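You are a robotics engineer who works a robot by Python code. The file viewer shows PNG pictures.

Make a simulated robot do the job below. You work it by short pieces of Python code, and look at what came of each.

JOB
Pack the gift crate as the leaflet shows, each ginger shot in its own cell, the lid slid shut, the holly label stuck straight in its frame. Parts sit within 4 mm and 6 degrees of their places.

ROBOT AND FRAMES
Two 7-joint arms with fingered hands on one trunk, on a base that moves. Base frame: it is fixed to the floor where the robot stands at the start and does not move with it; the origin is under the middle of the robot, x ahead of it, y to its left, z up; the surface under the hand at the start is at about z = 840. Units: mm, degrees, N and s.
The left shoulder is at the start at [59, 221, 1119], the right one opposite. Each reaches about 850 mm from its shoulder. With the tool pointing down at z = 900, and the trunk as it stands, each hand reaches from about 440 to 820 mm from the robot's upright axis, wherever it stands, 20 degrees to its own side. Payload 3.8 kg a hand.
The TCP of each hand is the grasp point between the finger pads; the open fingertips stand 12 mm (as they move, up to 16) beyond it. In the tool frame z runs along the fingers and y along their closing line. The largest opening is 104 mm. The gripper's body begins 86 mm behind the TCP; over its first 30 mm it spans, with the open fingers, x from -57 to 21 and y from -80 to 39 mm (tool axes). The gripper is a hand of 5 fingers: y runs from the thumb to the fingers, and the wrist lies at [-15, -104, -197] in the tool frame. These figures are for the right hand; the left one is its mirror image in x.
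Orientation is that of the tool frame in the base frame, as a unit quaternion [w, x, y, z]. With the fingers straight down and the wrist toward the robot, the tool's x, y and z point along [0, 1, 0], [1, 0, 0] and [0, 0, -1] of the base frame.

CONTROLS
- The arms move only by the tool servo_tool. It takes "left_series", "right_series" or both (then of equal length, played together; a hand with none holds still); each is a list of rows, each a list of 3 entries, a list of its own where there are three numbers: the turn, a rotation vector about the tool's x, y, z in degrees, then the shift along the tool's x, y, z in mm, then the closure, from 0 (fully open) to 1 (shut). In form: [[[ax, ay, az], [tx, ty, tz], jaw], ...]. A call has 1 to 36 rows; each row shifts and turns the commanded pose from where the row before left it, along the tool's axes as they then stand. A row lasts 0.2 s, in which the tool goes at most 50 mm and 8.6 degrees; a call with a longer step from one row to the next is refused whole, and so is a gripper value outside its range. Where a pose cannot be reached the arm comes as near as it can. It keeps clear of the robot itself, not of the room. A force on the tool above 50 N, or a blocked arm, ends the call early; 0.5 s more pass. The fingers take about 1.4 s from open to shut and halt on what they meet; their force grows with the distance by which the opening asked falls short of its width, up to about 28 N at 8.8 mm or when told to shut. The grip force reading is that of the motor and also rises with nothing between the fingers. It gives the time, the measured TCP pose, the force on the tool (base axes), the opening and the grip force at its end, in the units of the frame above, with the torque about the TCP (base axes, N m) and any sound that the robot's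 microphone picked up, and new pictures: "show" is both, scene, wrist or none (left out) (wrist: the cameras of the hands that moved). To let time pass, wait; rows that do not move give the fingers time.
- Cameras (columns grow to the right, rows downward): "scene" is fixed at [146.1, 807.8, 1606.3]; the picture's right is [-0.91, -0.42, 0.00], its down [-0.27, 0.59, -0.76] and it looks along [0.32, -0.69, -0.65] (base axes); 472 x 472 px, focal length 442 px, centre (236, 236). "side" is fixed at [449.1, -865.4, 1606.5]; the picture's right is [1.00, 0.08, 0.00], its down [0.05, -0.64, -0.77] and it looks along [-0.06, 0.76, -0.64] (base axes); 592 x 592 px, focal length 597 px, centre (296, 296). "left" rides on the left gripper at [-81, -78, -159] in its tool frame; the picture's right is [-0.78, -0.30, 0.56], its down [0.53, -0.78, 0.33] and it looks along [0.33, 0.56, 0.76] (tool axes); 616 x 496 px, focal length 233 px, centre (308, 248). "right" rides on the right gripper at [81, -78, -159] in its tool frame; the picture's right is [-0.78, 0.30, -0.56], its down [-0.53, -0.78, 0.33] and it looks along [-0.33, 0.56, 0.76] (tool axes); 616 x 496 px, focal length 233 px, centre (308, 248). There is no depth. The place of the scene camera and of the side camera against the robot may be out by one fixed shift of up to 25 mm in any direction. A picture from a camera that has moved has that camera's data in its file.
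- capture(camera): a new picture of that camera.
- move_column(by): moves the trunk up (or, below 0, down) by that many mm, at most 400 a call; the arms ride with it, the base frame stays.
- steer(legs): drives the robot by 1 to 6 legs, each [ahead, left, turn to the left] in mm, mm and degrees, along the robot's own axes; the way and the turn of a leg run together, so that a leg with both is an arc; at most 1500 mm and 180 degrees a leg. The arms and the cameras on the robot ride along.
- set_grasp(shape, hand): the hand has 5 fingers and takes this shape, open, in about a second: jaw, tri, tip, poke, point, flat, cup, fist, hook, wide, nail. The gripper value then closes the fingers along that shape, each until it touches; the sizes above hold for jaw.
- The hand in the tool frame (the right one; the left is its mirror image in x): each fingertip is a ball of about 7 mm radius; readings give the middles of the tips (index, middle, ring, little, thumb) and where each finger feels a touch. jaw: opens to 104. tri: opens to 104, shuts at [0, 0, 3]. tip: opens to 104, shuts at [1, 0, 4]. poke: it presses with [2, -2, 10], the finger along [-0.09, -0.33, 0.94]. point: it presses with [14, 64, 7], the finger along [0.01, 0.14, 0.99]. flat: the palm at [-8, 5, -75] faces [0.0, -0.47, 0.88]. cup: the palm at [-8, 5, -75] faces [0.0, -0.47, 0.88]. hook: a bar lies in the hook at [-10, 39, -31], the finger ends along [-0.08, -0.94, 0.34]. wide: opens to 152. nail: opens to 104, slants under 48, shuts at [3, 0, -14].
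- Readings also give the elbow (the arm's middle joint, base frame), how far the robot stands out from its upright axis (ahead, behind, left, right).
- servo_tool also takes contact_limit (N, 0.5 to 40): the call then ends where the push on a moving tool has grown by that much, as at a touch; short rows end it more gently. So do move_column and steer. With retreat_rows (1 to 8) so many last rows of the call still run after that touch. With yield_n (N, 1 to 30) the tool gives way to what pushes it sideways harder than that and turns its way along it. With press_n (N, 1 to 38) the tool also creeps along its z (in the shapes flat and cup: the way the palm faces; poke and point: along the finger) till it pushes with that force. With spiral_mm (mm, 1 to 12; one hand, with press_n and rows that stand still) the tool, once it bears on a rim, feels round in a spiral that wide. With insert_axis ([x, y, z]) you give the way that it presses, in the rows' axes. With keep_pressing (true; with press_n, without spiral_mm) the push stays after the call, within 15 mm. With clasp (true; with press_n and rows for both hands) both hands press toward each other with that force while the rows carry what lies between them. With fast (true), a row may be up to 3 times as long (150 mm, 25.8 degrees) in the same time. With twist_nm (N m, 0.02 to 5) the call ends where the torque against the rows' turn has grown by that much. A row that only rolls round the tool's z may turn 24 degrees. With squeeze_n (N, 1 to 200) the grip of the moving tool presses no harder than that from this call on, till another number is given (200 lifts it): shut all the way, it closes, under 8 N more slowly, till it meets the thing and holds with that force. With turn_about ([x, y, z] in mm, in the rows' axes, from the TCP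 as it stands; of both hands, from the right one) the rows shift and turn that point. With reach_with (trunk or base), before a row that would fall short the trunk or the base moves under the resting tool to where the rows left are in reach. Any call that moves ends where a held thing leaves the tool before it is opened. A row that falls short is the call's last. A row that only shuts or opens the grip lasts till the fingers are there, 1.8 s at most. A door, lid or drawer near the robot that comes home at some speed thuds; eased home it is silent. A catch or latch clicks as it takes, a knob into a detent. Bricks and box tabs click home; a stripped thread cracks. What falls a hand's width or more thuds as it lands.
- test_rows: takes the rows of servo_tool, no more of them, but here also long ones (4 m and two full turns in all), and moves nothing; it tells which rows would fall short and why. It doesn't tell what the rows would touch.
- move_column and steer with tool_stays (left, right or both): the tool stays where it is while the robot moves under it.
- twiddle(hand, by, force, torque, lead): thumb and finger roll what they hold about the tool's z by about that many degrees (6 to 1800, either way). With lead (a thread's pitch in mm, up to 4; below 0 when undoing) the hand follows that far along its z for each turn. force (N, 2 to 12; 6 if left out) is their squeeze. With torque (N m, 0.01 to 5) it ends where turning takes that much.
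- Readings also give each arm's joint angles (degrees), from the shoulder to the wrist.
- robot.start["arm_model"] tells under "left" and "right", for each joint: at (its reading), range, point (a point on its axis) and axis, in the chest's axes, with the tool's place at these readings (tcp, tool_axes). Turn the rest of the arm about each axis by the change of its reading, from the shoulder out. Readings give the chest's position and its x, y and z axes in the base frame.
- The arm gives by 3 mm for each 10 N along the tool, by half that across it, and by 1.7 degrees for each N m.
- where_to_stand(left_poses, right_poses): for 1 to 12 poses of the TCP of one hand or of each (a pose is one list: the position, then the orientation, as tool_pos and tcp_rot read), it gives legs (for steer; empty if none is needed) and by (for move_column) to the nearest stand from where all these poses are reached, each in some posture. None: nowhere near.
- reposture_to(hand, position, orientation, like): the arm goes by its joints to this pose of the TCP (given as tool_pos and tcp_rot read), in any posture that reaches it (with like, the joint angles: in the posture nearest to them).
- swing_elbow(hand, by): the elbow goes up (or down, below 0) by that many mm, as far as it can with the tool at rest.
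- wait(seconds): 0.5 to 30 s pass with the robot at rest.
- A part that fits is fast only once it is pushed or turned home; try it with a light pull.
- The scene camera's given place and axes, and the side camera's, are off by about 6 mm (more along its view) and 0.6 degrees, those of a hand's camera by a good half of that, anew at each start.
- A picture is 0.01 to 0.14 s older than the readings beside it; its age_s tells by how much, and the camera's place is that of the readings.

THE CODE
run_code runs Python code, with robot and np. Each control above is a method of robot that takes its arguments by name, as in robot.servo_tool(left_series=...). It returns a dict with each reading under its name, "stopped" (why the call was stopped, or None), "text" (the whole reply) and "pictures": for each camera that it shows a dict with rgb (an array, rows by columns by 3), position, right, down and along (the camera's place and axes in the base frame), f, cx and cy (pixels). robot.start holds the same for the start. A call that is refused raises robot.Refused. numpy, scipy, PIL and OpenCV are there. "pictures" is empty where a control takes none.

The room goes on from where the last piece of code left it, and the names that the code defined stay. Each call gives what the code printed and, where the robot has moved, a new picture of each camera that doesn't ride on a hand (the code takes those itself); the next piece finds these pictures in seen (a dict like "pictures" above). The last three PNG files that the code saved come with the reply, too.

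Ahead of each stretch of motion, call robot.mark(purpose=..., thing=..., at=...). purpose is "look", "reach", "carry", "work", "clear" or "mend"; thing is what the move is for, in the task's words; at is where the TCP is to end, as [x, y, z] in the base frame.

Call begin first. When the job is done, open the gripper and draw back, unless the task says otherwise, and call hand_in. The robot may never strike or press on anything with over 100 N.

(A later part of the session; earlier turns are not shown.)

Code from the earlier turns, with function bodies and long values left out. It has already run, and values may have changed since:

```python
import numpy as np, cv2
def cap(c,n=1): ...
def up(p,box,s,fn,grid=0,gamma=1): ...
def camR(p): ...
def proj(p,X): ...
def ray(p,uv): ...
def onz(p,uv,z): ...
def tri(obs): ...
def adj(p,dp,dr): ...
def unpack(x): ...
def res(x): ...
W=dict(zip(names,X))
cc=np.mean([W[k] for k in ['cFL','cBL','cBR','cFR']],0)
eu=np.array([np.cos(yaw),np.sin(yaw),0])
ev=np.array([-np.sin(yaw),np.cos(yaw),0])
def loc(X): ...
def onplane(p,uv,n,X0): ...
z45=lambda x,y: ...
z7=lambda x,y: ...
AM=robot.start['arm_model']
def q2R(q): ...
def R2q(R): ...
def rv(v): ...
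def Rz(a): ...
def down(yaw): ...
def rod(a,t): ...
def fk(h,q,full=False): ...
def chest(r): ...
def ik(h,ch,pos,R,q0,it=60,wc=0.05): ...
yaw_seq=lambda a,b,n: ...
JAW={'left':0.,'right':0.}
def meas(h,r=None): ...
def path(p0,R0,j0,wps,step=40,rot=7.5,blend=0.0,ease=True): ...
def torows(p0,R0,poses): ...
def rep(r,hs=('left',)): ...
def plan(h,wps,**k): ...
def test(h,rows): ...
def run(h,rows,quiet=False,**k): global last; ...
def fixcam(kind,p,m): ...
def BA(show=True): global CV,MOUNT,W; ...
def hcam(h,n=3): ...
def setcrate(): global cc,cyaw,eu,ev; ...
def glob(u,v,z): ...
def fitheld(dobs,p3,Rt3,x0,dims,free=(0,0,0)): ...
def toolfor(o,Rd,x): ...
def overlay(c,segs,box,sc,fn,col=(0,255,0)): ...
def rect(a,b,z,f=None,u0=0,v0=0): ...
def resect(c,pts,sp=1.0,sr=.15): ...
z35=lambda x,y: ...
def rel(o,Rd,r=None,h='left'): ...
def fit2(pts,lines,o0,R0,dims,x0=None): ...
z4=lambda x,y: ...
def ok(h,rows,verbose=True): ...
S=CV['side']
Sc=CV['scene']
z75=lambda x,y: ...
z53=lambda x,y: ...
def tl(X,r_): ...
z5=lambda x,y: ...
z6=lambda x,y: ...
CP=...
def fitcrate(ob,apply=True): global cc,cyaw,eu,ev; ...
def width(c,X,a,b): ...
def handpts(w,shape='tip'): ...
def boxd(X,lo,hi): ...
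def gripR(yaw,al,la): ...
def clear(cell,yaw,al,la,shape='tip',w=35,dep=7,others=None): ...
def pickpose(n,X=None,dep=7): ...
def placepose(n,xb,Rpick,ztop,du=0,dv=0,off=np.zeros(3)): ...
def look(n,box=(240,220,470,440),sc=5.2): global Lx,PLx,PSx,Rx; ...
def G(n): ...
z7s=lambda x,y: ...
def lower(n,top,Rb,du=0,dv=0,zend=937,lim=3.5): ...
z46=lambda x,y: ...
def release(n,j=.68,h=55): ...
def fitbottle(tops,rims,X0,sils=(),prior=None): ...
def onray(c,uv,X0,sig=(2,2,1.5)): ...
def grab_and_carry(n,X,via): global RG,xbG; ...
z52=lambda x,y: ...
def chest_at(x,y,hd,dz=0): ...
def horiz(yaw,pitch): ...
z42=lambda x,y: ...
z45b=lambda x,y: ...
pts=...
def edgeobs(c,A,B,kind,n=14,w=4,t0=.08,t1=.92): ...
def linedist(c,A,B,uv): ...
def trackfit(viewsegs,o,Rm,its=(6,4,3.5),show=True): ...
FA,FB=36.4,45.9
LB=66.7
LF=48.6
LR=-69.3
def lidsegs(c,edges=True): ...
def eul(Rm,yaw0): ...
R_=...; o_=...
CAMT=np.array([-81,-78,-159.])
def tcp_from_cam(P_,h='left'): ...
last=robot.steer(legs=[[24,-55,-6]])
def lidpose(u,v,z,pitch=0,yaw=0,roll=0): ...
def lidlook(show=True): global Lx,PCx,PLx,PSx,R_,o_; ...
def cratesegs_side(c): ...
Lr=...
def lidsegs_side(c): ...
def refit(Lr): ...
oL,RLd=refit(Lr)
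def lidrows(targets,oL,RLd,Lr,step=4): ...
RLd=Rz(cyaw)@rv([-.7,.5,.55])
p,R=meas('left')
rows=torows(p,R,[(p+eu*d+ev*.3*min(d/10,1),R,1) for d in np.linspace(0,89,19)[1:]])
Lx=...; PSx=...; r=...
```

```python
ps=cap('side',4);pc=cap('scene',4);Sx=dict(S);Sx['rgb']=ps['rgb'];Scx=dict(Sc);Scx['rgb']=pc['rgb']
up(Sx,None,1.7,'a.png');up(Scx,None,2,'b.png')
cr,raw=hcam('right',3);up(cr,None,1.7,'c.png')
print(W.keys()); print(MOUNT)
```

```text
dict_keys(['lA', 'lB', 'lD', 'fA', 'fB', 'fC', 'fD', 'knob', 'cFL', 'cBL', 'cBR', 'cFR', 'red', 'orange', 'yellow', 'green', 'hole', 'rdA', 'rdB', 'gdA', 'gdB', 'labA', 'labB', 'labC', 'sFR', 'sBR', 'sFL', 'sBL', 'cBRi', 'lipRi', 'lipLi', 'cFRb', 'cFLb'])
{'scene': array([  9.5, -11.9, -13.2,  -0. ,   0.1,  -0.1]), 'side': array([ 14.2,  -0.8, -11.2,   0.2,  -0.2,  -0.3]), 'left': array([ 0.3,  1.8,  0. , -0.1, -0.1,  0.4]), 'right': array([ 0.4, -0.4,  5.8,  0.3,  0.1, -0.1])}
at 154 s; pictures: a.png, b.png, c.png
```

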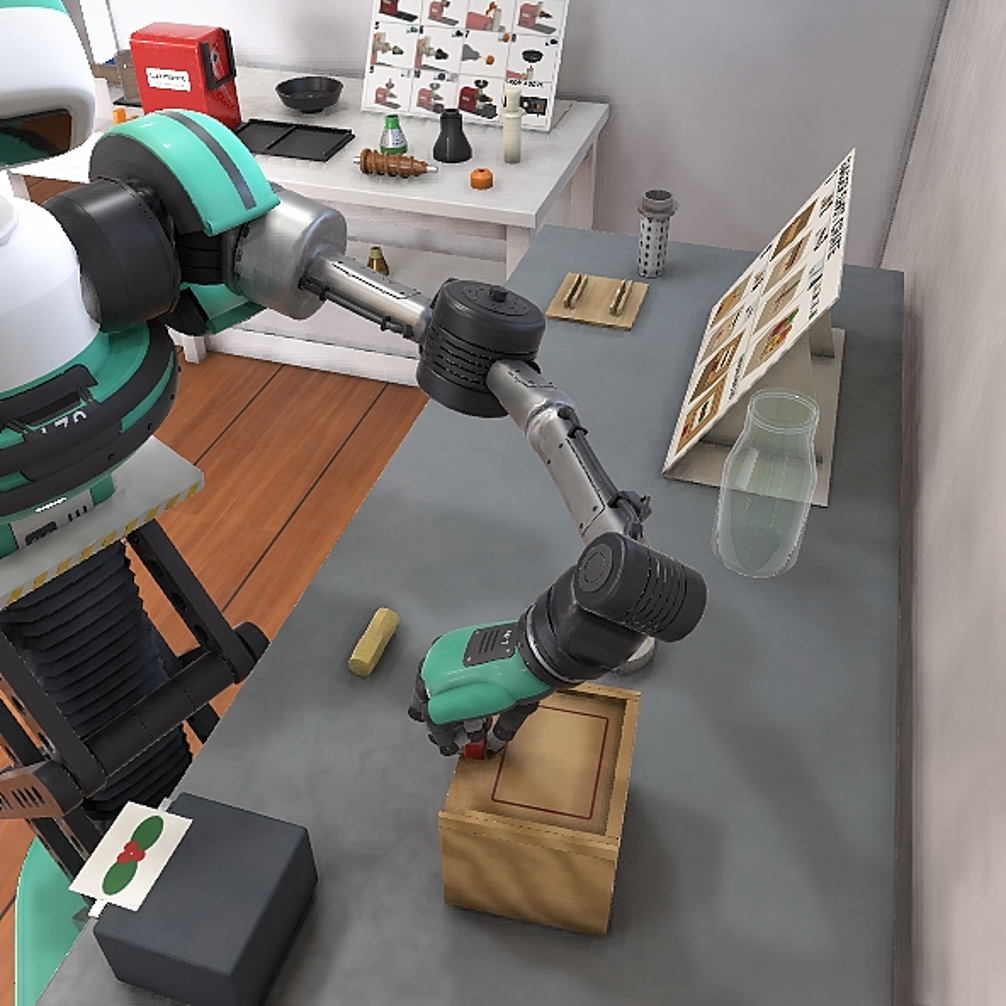

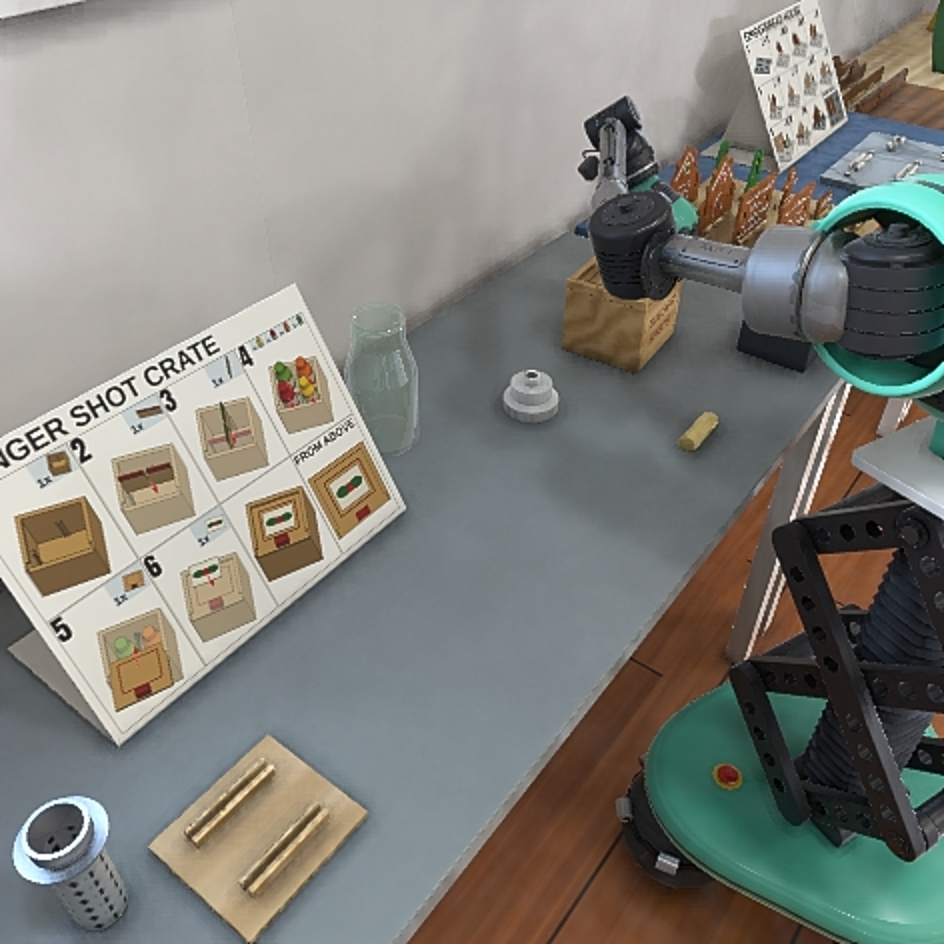

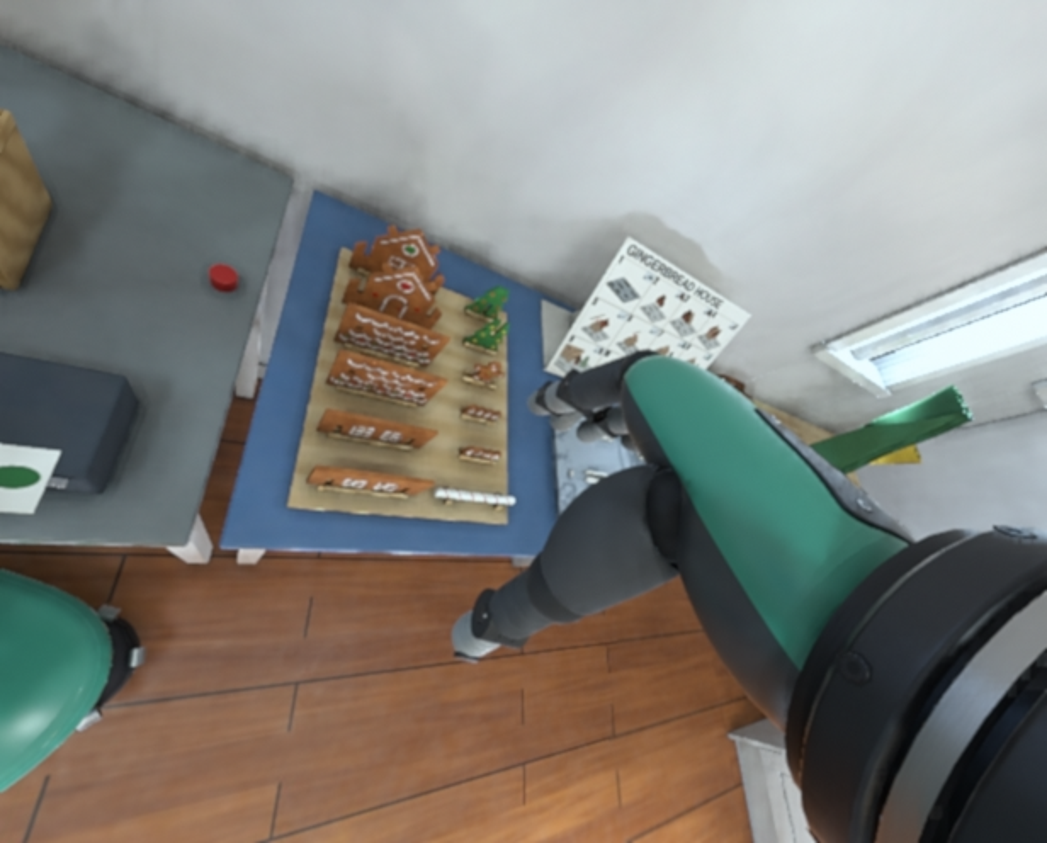

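```python
ps=cap('side',8);Sx['rgb']=ps['rgb'];pc=cap('scene',8);Scx['rgb']=pc['rgb']
up(Sx,(20,450,200,592),6,'a.png',grid=20);up(Scx,(60,200,215,335),6.5,'b.png');up(cr,(0,190,130,330),6,'c.png',grid=20)
print({k:np.round(W[k],1).tolist() for k in ('labA','labB','labC')})
print(S['position'],Sc['position'],FA,FB,LB,LF,LR,CP,cc,cyaw)
```

```text
{'labA': [192.1, -451.0, 916.7], 'labB': [176.0, -525.6, 916.1], 'labC': [136.9, -439.1, 916.0]}
[ 463.3 -866.2 1595.3] [ 155.6  795.9 1593.1] 36.4 45.9 66.7 48.6 -69.3 {'FR': (-64.4, -71.5, 961.7), 'FL': (-64.4, 71.5, 961.7), 'BL': (64.4, 71.5, 961.7), 'BR': (64.4, -71.5, 961.7), 'FLb': (-64.4, 71.5, 841.3), 'FRb': (-64.4, -71.5, 841.3), 'BRb': (64.4, -71.5, 841.3), 'lipL': (-46, 61.5, 961.7), 'lipR': (-46, -61.8, 961.7), 'BLi': (54, 61.6, 961.7), 'BRi': (54, -61.6, 961.7), 'mid': (0, 0, 917.7)} [ 453.8 -397.3  961.7] -7.351517401906797
at 154 s; pictures: a.png, b.png, c.png
```

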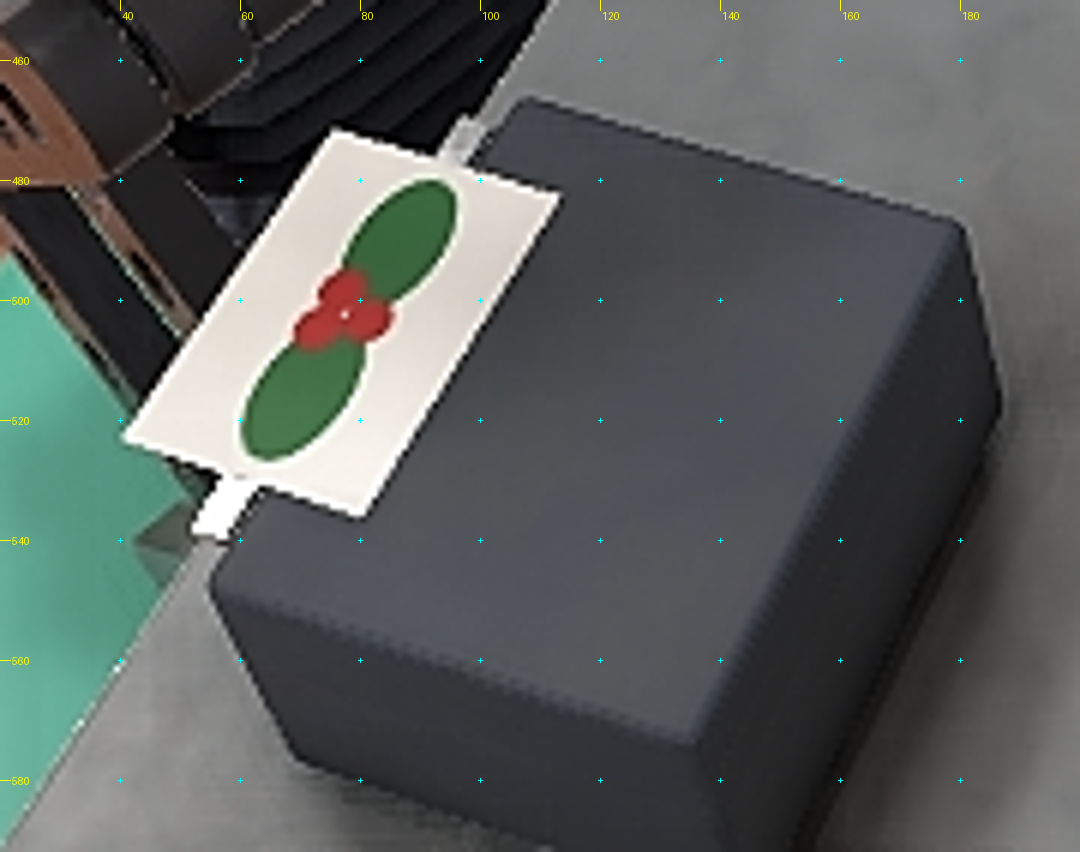

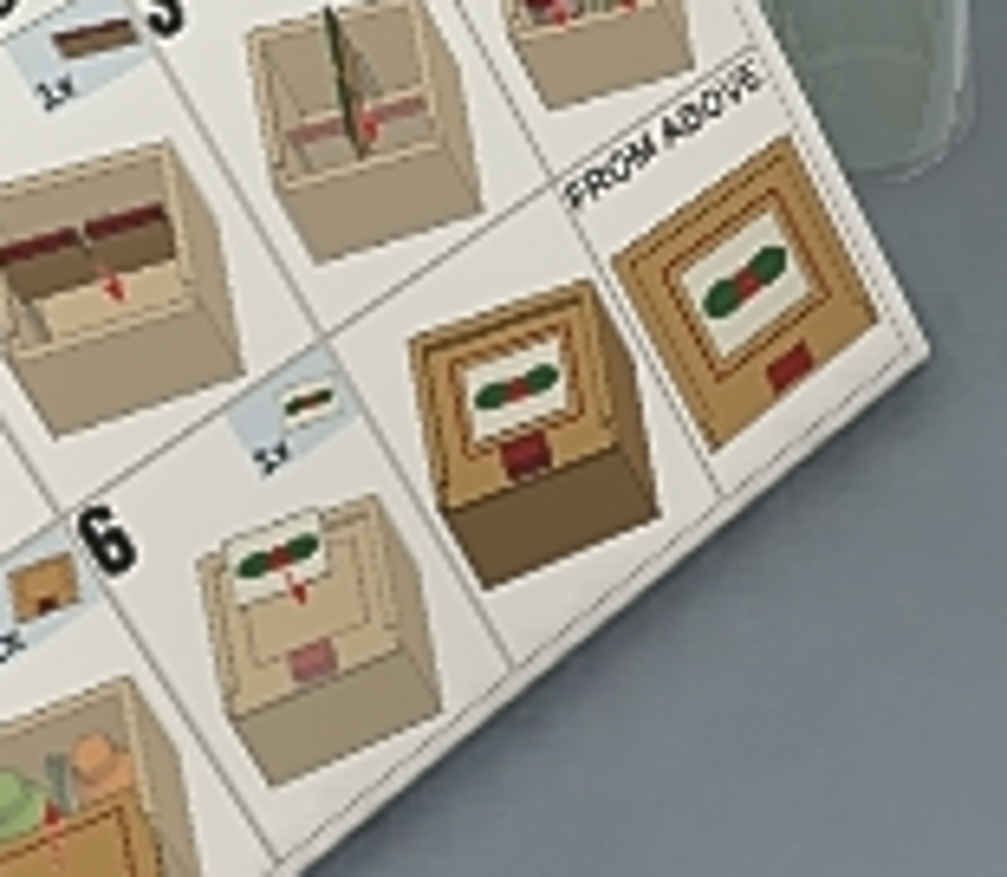

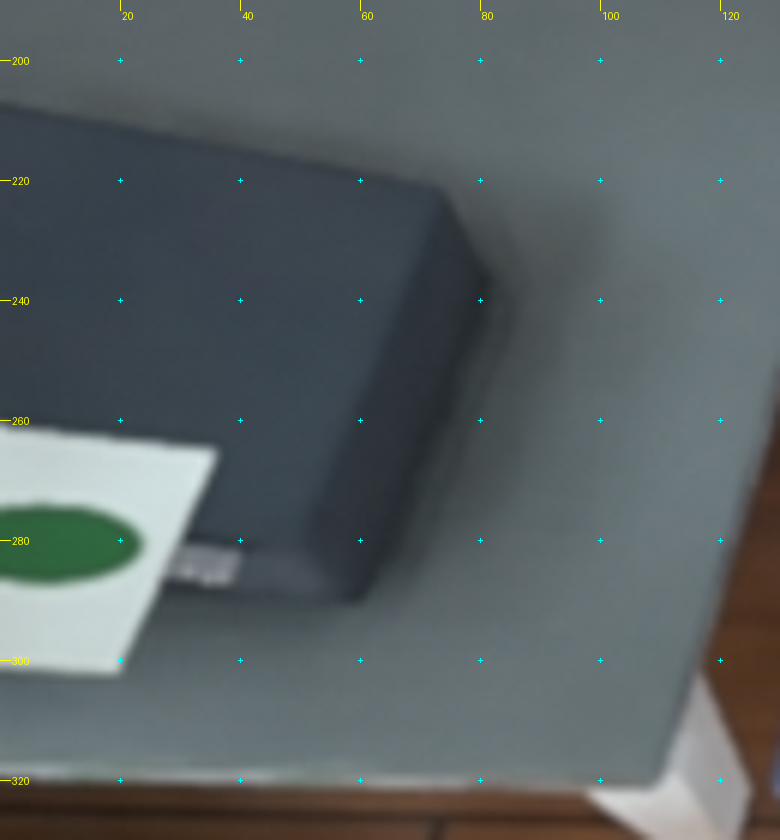

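```python
cc=cc+2*eu
pl,Rl=meas('left')
Rw=horiz(-135,70)
wpsL=[(pl+[0,0,3],Rl,0.72),(pl+[0,0,45],Rl,0.7),(glob(50,35,1030),Rw,0.7)]
rowsL=plan('left',wpsL,step=35,blend=.5);ok('left',rowsL)
ch=chest(last)
q=np.array(last['left_joint angles'])
for p,R,j in path(pl,Rl,1,wpsL,step=35,blend=.5)+[(glob(28,0,963),Rw,0),(glob(-15,-30,963),Rw,0)]:
    q,e,m,el=ik('left',ch,p,R,q);print(p.round(),q.round(),round(e,1),round(m),el.round())
print(AM['right']['range'])
# label corners from the side camera
for z in (916.5,):
    Lc=[onz(Sx,uv,z) for uv in [(75.3,471.3),(113.6,482.3),(80.6,536.3),(40.2,523.3)]];print(np.round(Lc,1))
    print([np.linalg.norm(Lc[i]-Lc[i-1]).round(1) for i in range(4)])
    print('bar',[onz(Sx,uv,z-1).round(1) for uv in [(96.6,469.2),(101.5,470.6),(57.2,540.2),(51.8,538.4)]])
print('tri',tri([(Sx,(80.6,536.3)),(cr,(36.2,264.8))]),tri([(Sx,(40.2,523.3)),(cr,(20,302.3))]))
print([onz(cr,uv,916.5).round(1) for uv in [(36.2,264.8),(20,302.3),(40,281.5),(38.5,287.5),(60,290)]])
```

```text
11 every row is in reach
[ 404. -392.  969.] [  89.   18.  -85.   57.  118. -105. -110.] 0.0 10 [ 386. -118. 1169.]
[ 404. -392.  983.] [  91.   18.  -85.   57.  120. -106. -109.] 0.0 9 [ 386. -117. 1176.]
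[ 407. -391. 1010.] [  93.   18.  -84.   57.  122. -108. -108.] 0.0 7 [ 388. -116. 1189.]
[ 419. -388. 1015.] [  91.   20.  -80.   55.  122. -107. -104.] 0.0 8 [ 391. -107. 1182.]
[ 433. -385. 1017.] [  89.   22.  -76.   54.  121. -106. -101.] 0.0 9 [ 394.  -97. 1174.]
[ 447. -382. 1020.] [  87.   24.  -71.   52.  121. -105.  -97.] 0.0 10 [ 396.  -88. 1166.]
[ 461. -379. 1022.] [  84.   25.  -67.   52.  120. -103.  -93.] 0.0 12 [ 397.  -79. 1157.]
[ 475. -377. 1024.] [  82.   27.  -61.   51.  118. -101.  -89.] 0.0 14 [ 398.  -69. 1149.]
[ 489. -374. 1027.] [ 79.  29. -56.  51. 117. -99. -85.] 0.0 16 [ 399.  -59. 1139.]
[ 503. -371. 1029.] [ 77.  30. -51.  52. 115. -97. -81.] 0.0 18 [ 398.  -49. 1130.]
[ 510. -369. 1030.] [ 75.  31. -48.  53. 114. -95. -79.] 0.0 20 [ 398.  -44. 1125.]
[ 484. -401.  963.] [ 67.  26. -46.  54. 109. -90. -81.] 0.0 25 [ 383.  -58. 1089.]
[ 437. -425.  963.] [ 63.  26. -46.  66. 107. -84. -74.] 0.0 31 [ 377.  -52. 1071.]
[[-66.0, 170.0], [-23.0, 147.0], [-147.0, 147.0], [2.0, 144.0], [-164.0, 164.0], [-115.0, 115.0], [-172.0, 172.0]]
[[ 136.8 -439.2  916.5]
 [ 192.1 -450.8  916.5]
 [ 176.3 -525.8  916.5]
 [ 121.3 -513.9  916.5]]
[np.float64(76.4), np.float64(56.5), np.float64(76.7), np.float64(56.3)]
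bar [array([ 163.1, -433. ,  915.5]), array([ 170.2, -434.5,  915.5]), array([ 149.9, -532.5,  915.5]), array([ 142.6, -530.9,  915.5])]
tri [ 177.5 -527.2  919.4] [ 122.1 -515.2  918.2]
[array([ 178.4, -526.4,  916.5]), array([ 122.2, -515.1,  916.5]), array([ 151.6, -532.4,  916.5]), array([ 142.4, -531.6,  916.5]), array([ 136.1, -554.7,  916.5])]
at 154 s; pictures: scene, side
```

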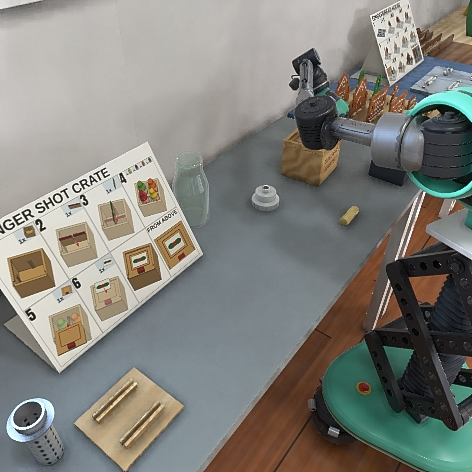

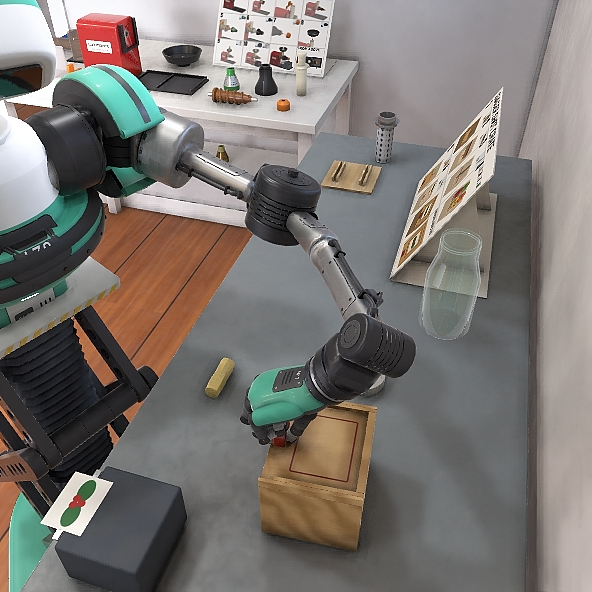

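```python
pl,Rl=meas('left');pw=glob(50,35,1030)
poses=[(pl,Rl,0.72)]+path(pl,Rl,0.72,[(pl+[0,0,42],Rl,0.7),(pw,Rw,0.7)],step=35,blend=.5)
rowsL=torows(pl,Rl,poses)
if ok('left',rowsL):
    robot.mark(purpose='clear',thing='lid',at=pw.round().tolist())
    run('left',rowsL)
    last=robot.set_grasp(shape='poke',hand='left');JAW['left']=0;rep(last);print(last['left_fingertips'])
ps=cap('side',6);Sx['rgb']=ps['rgb'];cl,rawl=hcam('left',4)
up(Sx,(230,360,420,570),5,'a.png',grid=20);up(cl,None,1.8,'b.png')
```

```text
11 every row is in reach
t 157.2 stopped None {}
left [ 511.4 -366.8 1029.1] yaw -134.8 z [-24.4 -24.6 -93.8] F [0.5, 0.5, -0.2] M [-0.02, 0.01, -0.01] w 29.6 g 0.1 q [ 80.  34. -62.  53. 126. -91. -81.] el [402.5, -32.8, 1147.6]
t 158.8 stopped None {}
left [ 511.6 -367.1 1029.6] yaw -134.9 z [-24.2 -24.5 -93.9] F [-0.3, -0.7, 0.2] M [0.03, 0.0, 0.0] w 0.0 g 0.1 q [ 81.  34. -62.  53. 125. -91. -81.] el [402.5, -32.8, 1147.6]
[[-1.8, 3.1, 4.0], [8.6, -3.5, -44.5], [24.9, -6.9, -52.6], [38.0, -9.7, -56.5], [-9.2, 0.4, -37.4]]
at 159 s; pictures: scene, side, a.png, b.png
```

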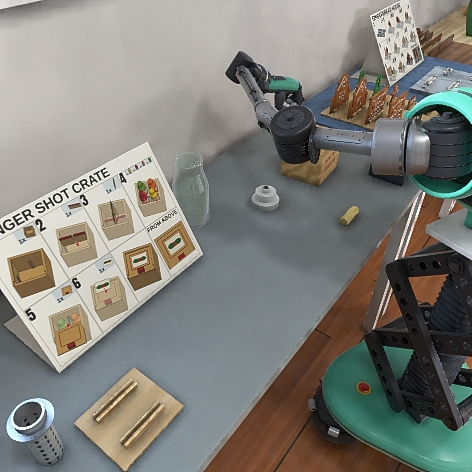

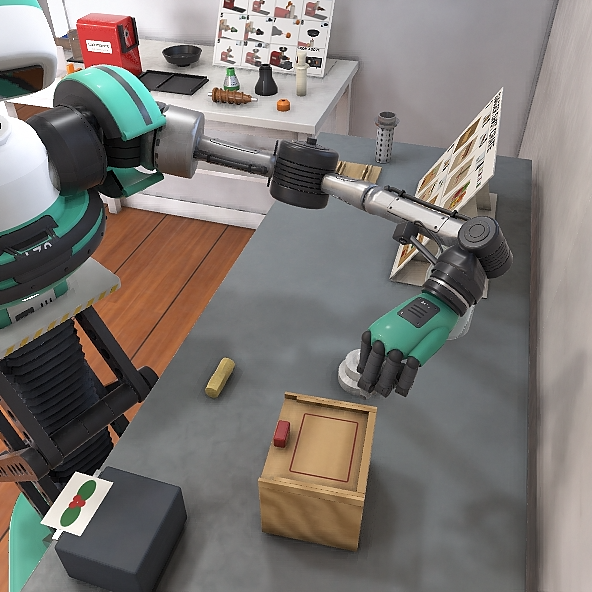

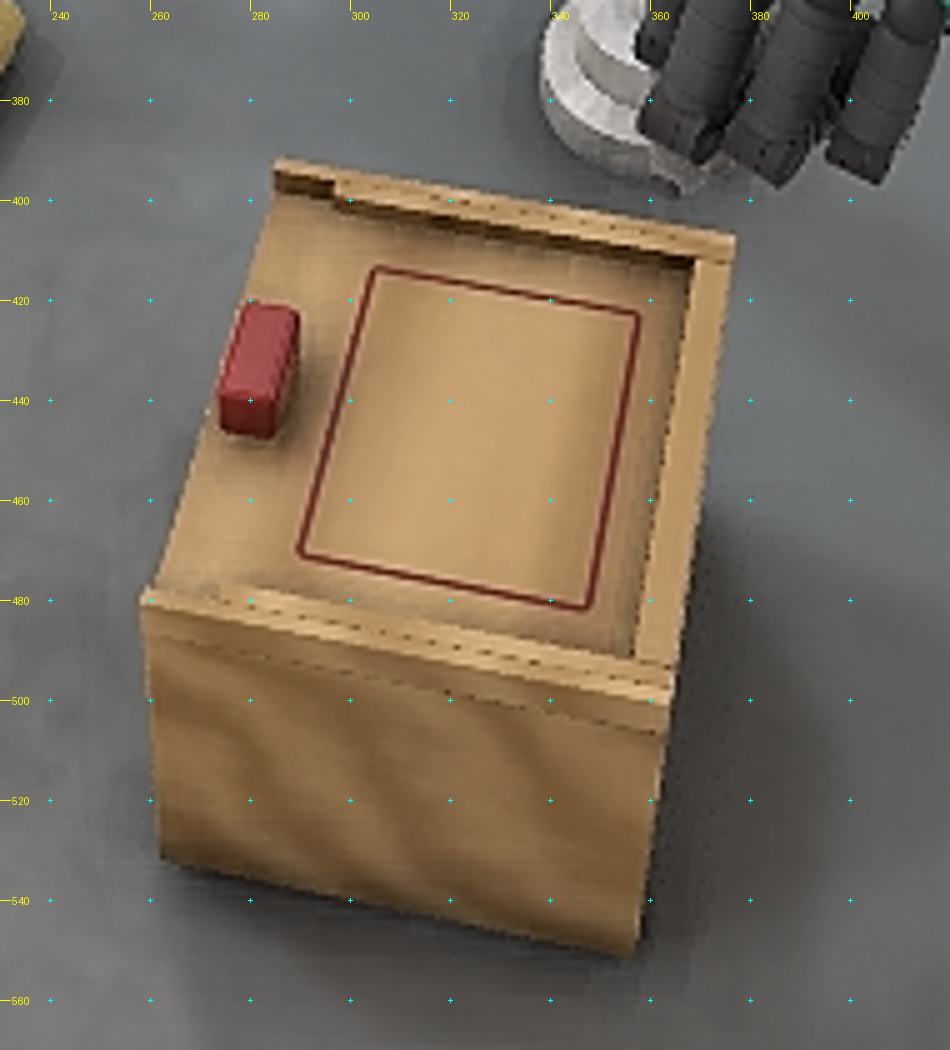

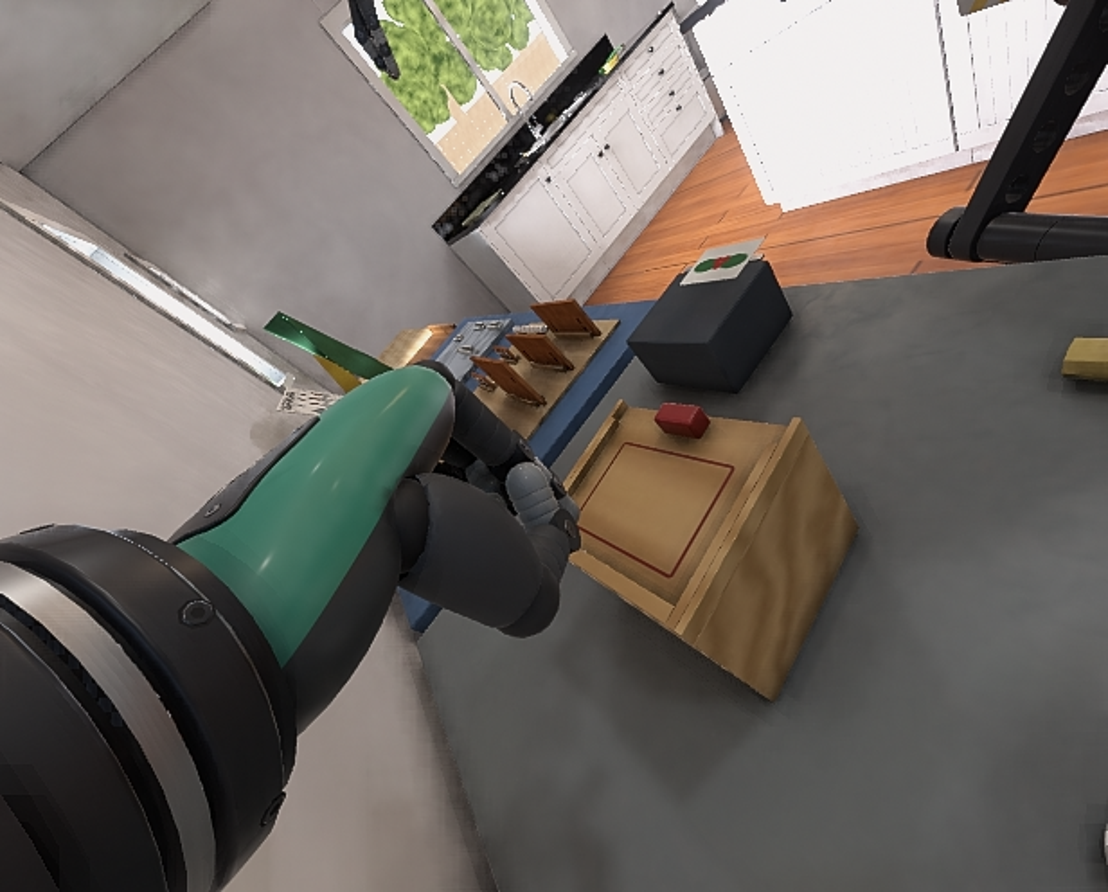

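```python
cl,rawl=hcam('left',10)
up(cl,(335,115,455,230),8,'a.png',grid=10,gamma=.7);up(cl,(305,205,490,400),5.2,'b.png',grid=20,gamma=.8)
fo=glob(5.4,0,953.3);fR=Rz(cyaw)
def framesegs(c,skip=()): 
    P=[(-FA,FB,0),(FA,FB,0),(FA,-FB,0),(-FA,-FB,0)]
    return [(c,P[i],P[(i+1)%4],'ridge') for i in range(4) if i not in skip]
for uv in [(304.7,413.3),(357.8,422.7),(347.5,481.7),(289.5,470.3)]: print(loc(onz(Sx,uv,953.3)).round(1))
for n in ('labA','labB','labC'): print(n,proj(cl,W[n]))
for n in ('FL','BL','FR','FLb'): print(n,proj(cl,glob(*CP[n])),proj(Sx,glob(*CP[n])))
```

```text
[-30.9  47.4 953.3]
[ 41.7  47.1 953.3]
[ 41.6 -44.9 953.3]
[-31.3 -44.4 953.3]
labA [408.  153.3]
labB [376.7 157.7]
labC [424.9 131. ]
FL [443.2 229.9] [284.7 391.9]
BL [376.  350.3] [377.3 407.5]
FR [343.6 220.4] [257.8 480.1]
FLb [475.3 290.4] [285.5 444.6]
at 159 s; pictures: a.png, b.png
```

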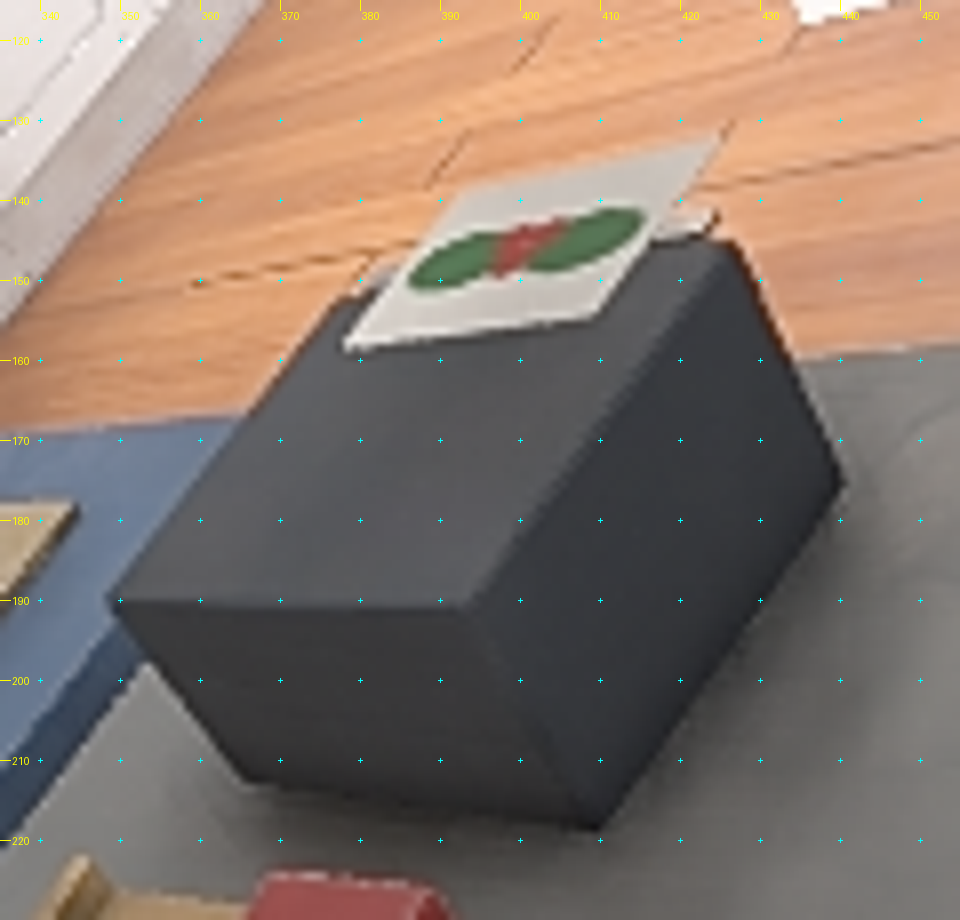

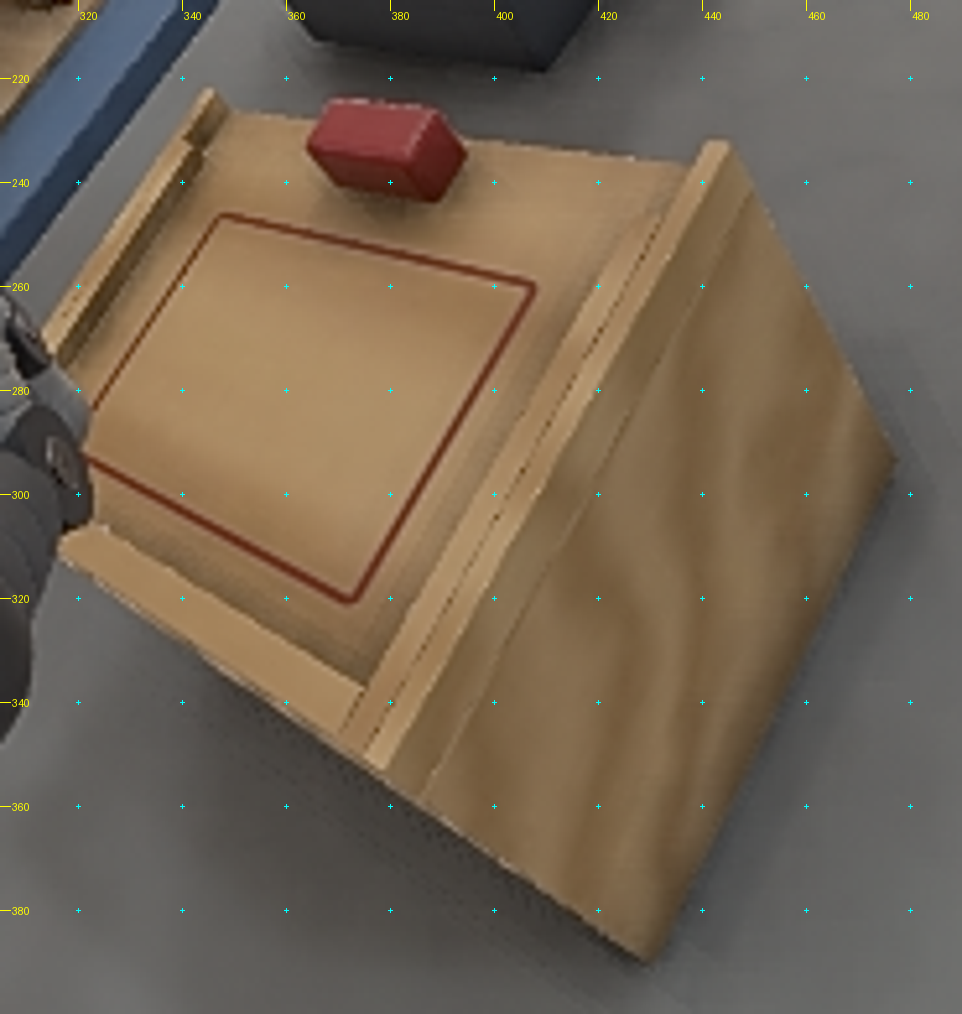

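```python
fitcrate([(Sx,'FL',(284.8,391.3)),(Sx,'BL',(377.4,407.0)),(Sx,'FR',(257.8,480.0)),(Sx,'BR',(364.8,500.5)),(Sx,'FRb',(262,531.3)),(Sx,'BRb',(357.4,551))])
fo,fR_=trackfit(framesegs(Sx),glob(5.4,0,953.3),Rz(cyaw));print(loc(fo),eul(fR_))
Fc=[onz(Sx,uv,953.3) for uv in [(304.7,413.3),(357.8,422.7),(347.5,481.7),(289.5,470.3)]]
pts=[(Fc[0],(408,260.2)),(Fc[1],(372.4,320.7)),(Fc[3],(347.3,246.1)),(glob(*CP['FL']),(445,232)),(glob(*CP['BL']),(379.5,353)),(glob(*CP['FLb']),(477,293.5)),(glob(-64.4,71.5,0)+128.8*eu+[0,0,841.3],(429.8,390.5)),(glob(*CP['FR']),(345,221.5))]
clr=resect(cl,pts,sp=3,sr=.3)
for c in (cl,clr):
  for a,b in zip([(75.3,471.3),(113.6,482.3),(80.6,536.3),(40.2,523.3)],[(426,131.7),(409.4,154.6),(377.7,158.8),(392.3,138.7)]):
    X=tri([(Sx,a),(c,b)]);print(X.round(1),(proj(Sx,X)-a).round(1),(proj(c,X)-b).round(1))
print(cc,cyaw,loc(np.mean(Fc,0)))
```

```text
crate shift [0.44, 0.48, 0.2] [ 0.   0.4  0.1  0.1  0.5  0.  -0.4 -0.2 -0.2 -0.   0.  -0.1]
n 56 med res 0.02 [0.0, 0.0, -0.0, -0.0]
Traceback (most recent call last):
  File "code88", line 3, in <module>
    fo,fR_=trackfit(framesegs(Sx),glob(5.4,0,953.3),Rz(cyaw));print(loc(fo),eul(fR_))
                                                                            ~~~^^^^^
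TypeError: eul() missing 1 required positional argument: 'yaw0'
at 159 s; pictures: none, as the robot has not moved
```

```python
print(loc(fo),eul(fR_,cyaw))
Fc=[onz(Sx,uv,953.3) for uv in [(304.7,413.3),(357.8,422.7),(347.5,481.7),(289.5,470.3)]]
pts=[(Fc[0],(408,260.2)),(Fc[1],(372.4,320.7)),(Fc[3],(347.3,246.1)),(glob(*CP['FL']),(445,232)),(glob(*CP['BL']),(379.5,353)),(glob(*CP['FLb']),(477,293.5)),(glob(64.4,71.5,841.3),(429.8,390.5)),(glob(*CP['FR']),(345,221.5))]
clr=resect(cl,pts,sp=3,sr=.3)
for c in (cl,clr):
  for a,b in zip([(75.3,471.3),(113.6,482.3),(80.6,536.3),(40.2,523.3)],[(426,131.7),(409.4,154.6),(377.7,158.8),(392.3,138.7)]):
    X=tri([(Sx,a),(c,b)]);print(X.round(1),(proj(Sx,X)-a).round(1),(proj(c,X)-b).round(1))
print(cc,cyaw,loc(np.mean(Fc,0)))
lyaw=np.degrees(np.arctan2(*((Lc[1]-Lc[0]+Lc[2]-Lc[3])[[1,0]])));print(lyaw,np.mean(Lc,0))
```

```text
[  5.1   1.3 951.7] [ 0.6 -0.2 -0.3]
resect [-0.61, -0.7, 1.02, 0.11, -0.09, -0.12] [ 1.  -0.2  0.9  0.3  1.1 -0.1 -0.1 -0.1 -1.6  0.1 -0.2 -1.1 -0.3  0.1 -0.5  0.6]
[ 136.1 -438.   914. ] [0.2 0.3] [ 0.1 -0.3]
[ 191.5 -449.5  913.6] [0.3 0.4] [ 0.2 -0.4]
[ 175.5 -524.6  913.2] [0.3 0.4] [ 0.1 -0.3]
[ 120.6 -513.2  914.5] [0.2 0.3] [ 0.1 -0.2]
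[ 136.7 -439.1  916.7] [-0.1 -0.2] [-0.1  0.2]
[ 191.9 -450.6  916.2] [-0. -0.] [-0.  0.]
[ 176.  -525.5  916. ] [-0.1 -0.1] [-0.   0.1]
[ 121.3 -514.1  917.4] [-0.2 -0.3] [-0.1  0.2]
[ 456.2 -397.1  961.7] -7.151206907888833 [  4.9   0.7 953.3]
-12.0189949018596 [ 156.6 -482.4  916.5]
at 159 s; pictures: none, as the robot has not moved
```

```python
la=Rz(lyaw)[:,0];lb=Rz(lyaw)[:,1];Lcen=np.mean(Lc,0)
OFF=np.array([1.5,1.5,0])   # hand readings minus side-camera world
gp=Lcen-(28.3-5)*la+23*lb+OFF;Rg=horiz(lyaw,0);pre=gp-45*la
print(gp,pre)
pr,Rr=meas('right');ch=chest(last)
def simq(h,poses,q=None,every=1):
    q=np.array(last[h+'_joint angles']) if q is None else q
    for i,(p,R,j) in enumerate(poses):
        q,e,m,el=ik(h,ch,p,R,q,it=30)
        sx=1 if h=='right' else -1
        if i%every==0 or i==len(poses)-1: print(p.round(),q.round(),round(e,1),round(m),'el',el.round(),'wr',(p+R@[-15*sx,-104,-197]).round(),'cam',(p+R@[81*sx,-78,-159]).round())
    return q
JAW['right']=0
wps=[(np.array([40,-520,1000.]),horiz(-16,18),.5),(pre,Rg,.6)]
poses=path(pr,Rr,0,wps,step=42,blend=1.5)
q=simq('right',poses)
rows=torows(pr,Rr,poses);print(robot.test_rows(right_series=rows)['text'])
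```

```text
[ 140.1 -453.6  916.5] [  96.1 -444.2  916.5]
[  40. -748. 1266.] [ 45. 106.  -3. 106. 105. -82.  14.] 0.0 33 el [-317. -587. 1275.] wr [ -65. -698. 1457.] cam [  12. -633. 1421.]
[  40. -724. 1238.] [ 77. 109. -36. 118. 104. -72.  16.] 0.0 26 el [-352. -563. 1244.] wr [ -88. -667. 1412.] cam [  -9. -602. 1382.]
[  40. -700. 1210.] [ 96. 117. -56. 130. 102. -62.  16.] 0.0 14 el [-380. -532. 1211.] wr [-108. -638. 1365.] cam [ -28. -572. 1341.]
[  40. -676. 1182.] [109. 126. -72. 141.  98. -53.  14.] 0.0 3 el [-400. -495. 1171.] wr [-127. -610. 1316.] cam [ -46. -544. 1297.]
[  40. -652. 1154.] [114. 138. -83. 144.  96. -43.   7.] 61.0 0 el [-413. -442. 1136.] wr [-142. -585. 1264.] cam [ -62. -517. 1251.]
[  40. -628. 1126.] [107. 147. -91. 144. 104. -25. -11.] 112.9 0 el [-424. -394. 1151.] wr [-156. -561. 1210.] cam [ -75. -491. 1203.]
[  40. -604. 1098.] [ 103.  147. -106.  144.  126.  -14.  -49.] 109.5 0 el [-425. -393. 1156.] wr [-166. -538. 1156.] cam [ -87. -467. 1153.]
[  40. -580. 1070.] [ 107.  147. -125.  144.  153.  -17.  -95.] 108.3 0 el [-421. -391. 1134.] wr [-172. -518. 1100.] cam [ -96. -444. 1103.]
[  40. -556. 1042.] [ 105.  147. -140.  144.  164.  -32. -131.] 143.5 0 el [-422. -385. 1136.] wr [-176. -499. 1044.] cam [-102. -423. 1051.]
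[  44. -531. 1014.] [ 108.  147. -147.  143.  164.  -45. -148.] 159.3 0 el [-419. -384. 1122.] wr [-172. -481.  989.] cam [-102. -403. 1000.]
[  53. -507.  986.] [ 116.  147. -147.  137.  164.  -50. -157.] 146.6 0 el [-408. -392. 1091.] wr [-160. -464.  936.] cam [ -93. -383.  951.]
[  68. -482.  958.] [ 122.  147. -147.  132.  164.  -54. -165.] 223.3 0 el [-398. -399. 1069.] wr [-140. -445.  886.] cam [ -76. -362.  906.]
[  87. -457.  930.] [ 127.  147. -147.  128.  164.  -59. -171.] 304.0 0 el [-387. -406. 1050.] wr [-114. -427.  837.] cam [ -54. -342.  861.]
[  96. -444.  916.] [ 130.  147. -147.  127.  164.  -61. -172.] 335.6 0 el [-382. -410. 1042.] wr [-100. -418.  812.] cam [ -43. -332.  838.]
right hand would fall short: row 5, 6, 7, 8, 9, 10, 11, 12, 13, 14 (row 5: joint 4 at its end (1 is at the shoulder); short by 24.0 mm and 5.0 degrees; another posture of the arm reaches the last pose; with reach_with the robot looks for a place from which the rows are in reach)
right fingertips at the last pose, as now bent (base frame): [[100.0, -439.0, 974.0], [97.0, -455.0, 975.0], [90.0, -471.0, 975.0], [68.0, -482.0, 973.0], [98.0, -444.0, 857.0]]
at 159 s; pictures: scene, side
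```

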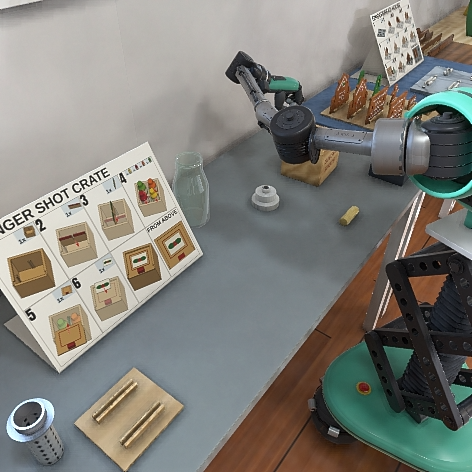

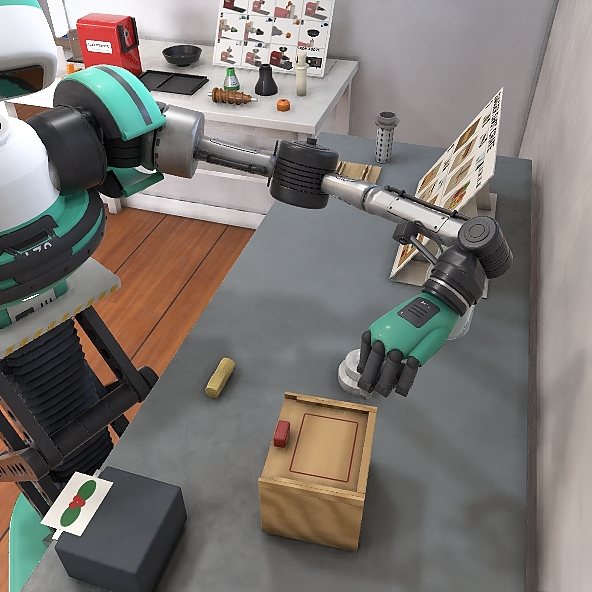

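```python
rng=np.random.default_rng(0);rg=np.array(AM['right']['range']);sol=[]
for i in range(60):
    q0=rng.uniform(rg[:,0]*.8,rg[:,1]*.8);q,e,m,el=ik('right',ch,pre,Rg,q0,it=80)
    if e<.5 and not any(np.abs(q-s[0]).max()<12 for s in sol): sol.append((q,m,el))
for q,m,el in sorted(sol,key=lambda s:-s[1])[:14]: print(q.round(),round(m),el.round())
c,Rc=ch
print('shoulder',(c+Rc@fk('right',last['right_joint angles'],True)[2][:3].T.T[1]).round())
# the knee of the lift
print(tri([(Sx,(150,376)),(clr,(523,131))]).round())
up(Sx,(0,280,200,520),4.5,'a.png',grid=20,gamma=.7);up(cl,(430,0,616,180),5,'b.png',grid=20,gamma=.7)
```

```text
[-22.  57. -49. 114.  42.  82. -31.] 30 [-320. -528. 1031.]
[-12.  61. -61. 114.  47.  86. -35.] 29 [-301. -552. 1036.]
[   7.   64.  -83.  114. -127.  -93.  139.] 22 [-269. -581. 1042.]
[-44.  32. -16. 114.  15.  69.  -7.] 22 [-361. -394. 1011.]
[160. 122. 129. 114.  43.  83. -32.] 10 [-317. -532. 1032.]
[ 165.  120.  123.  114. -135.  -85.  146.] 5 [-308. -544. 1034.]
[ -45.  -18.   14.  114.  144.  -78. -141.] 5 [-249. -189.  996.]
shoulder [-135. -371. 1197.]
[ 204. -289.  927.]
at 159 s; pictures: a.png, b.png
```

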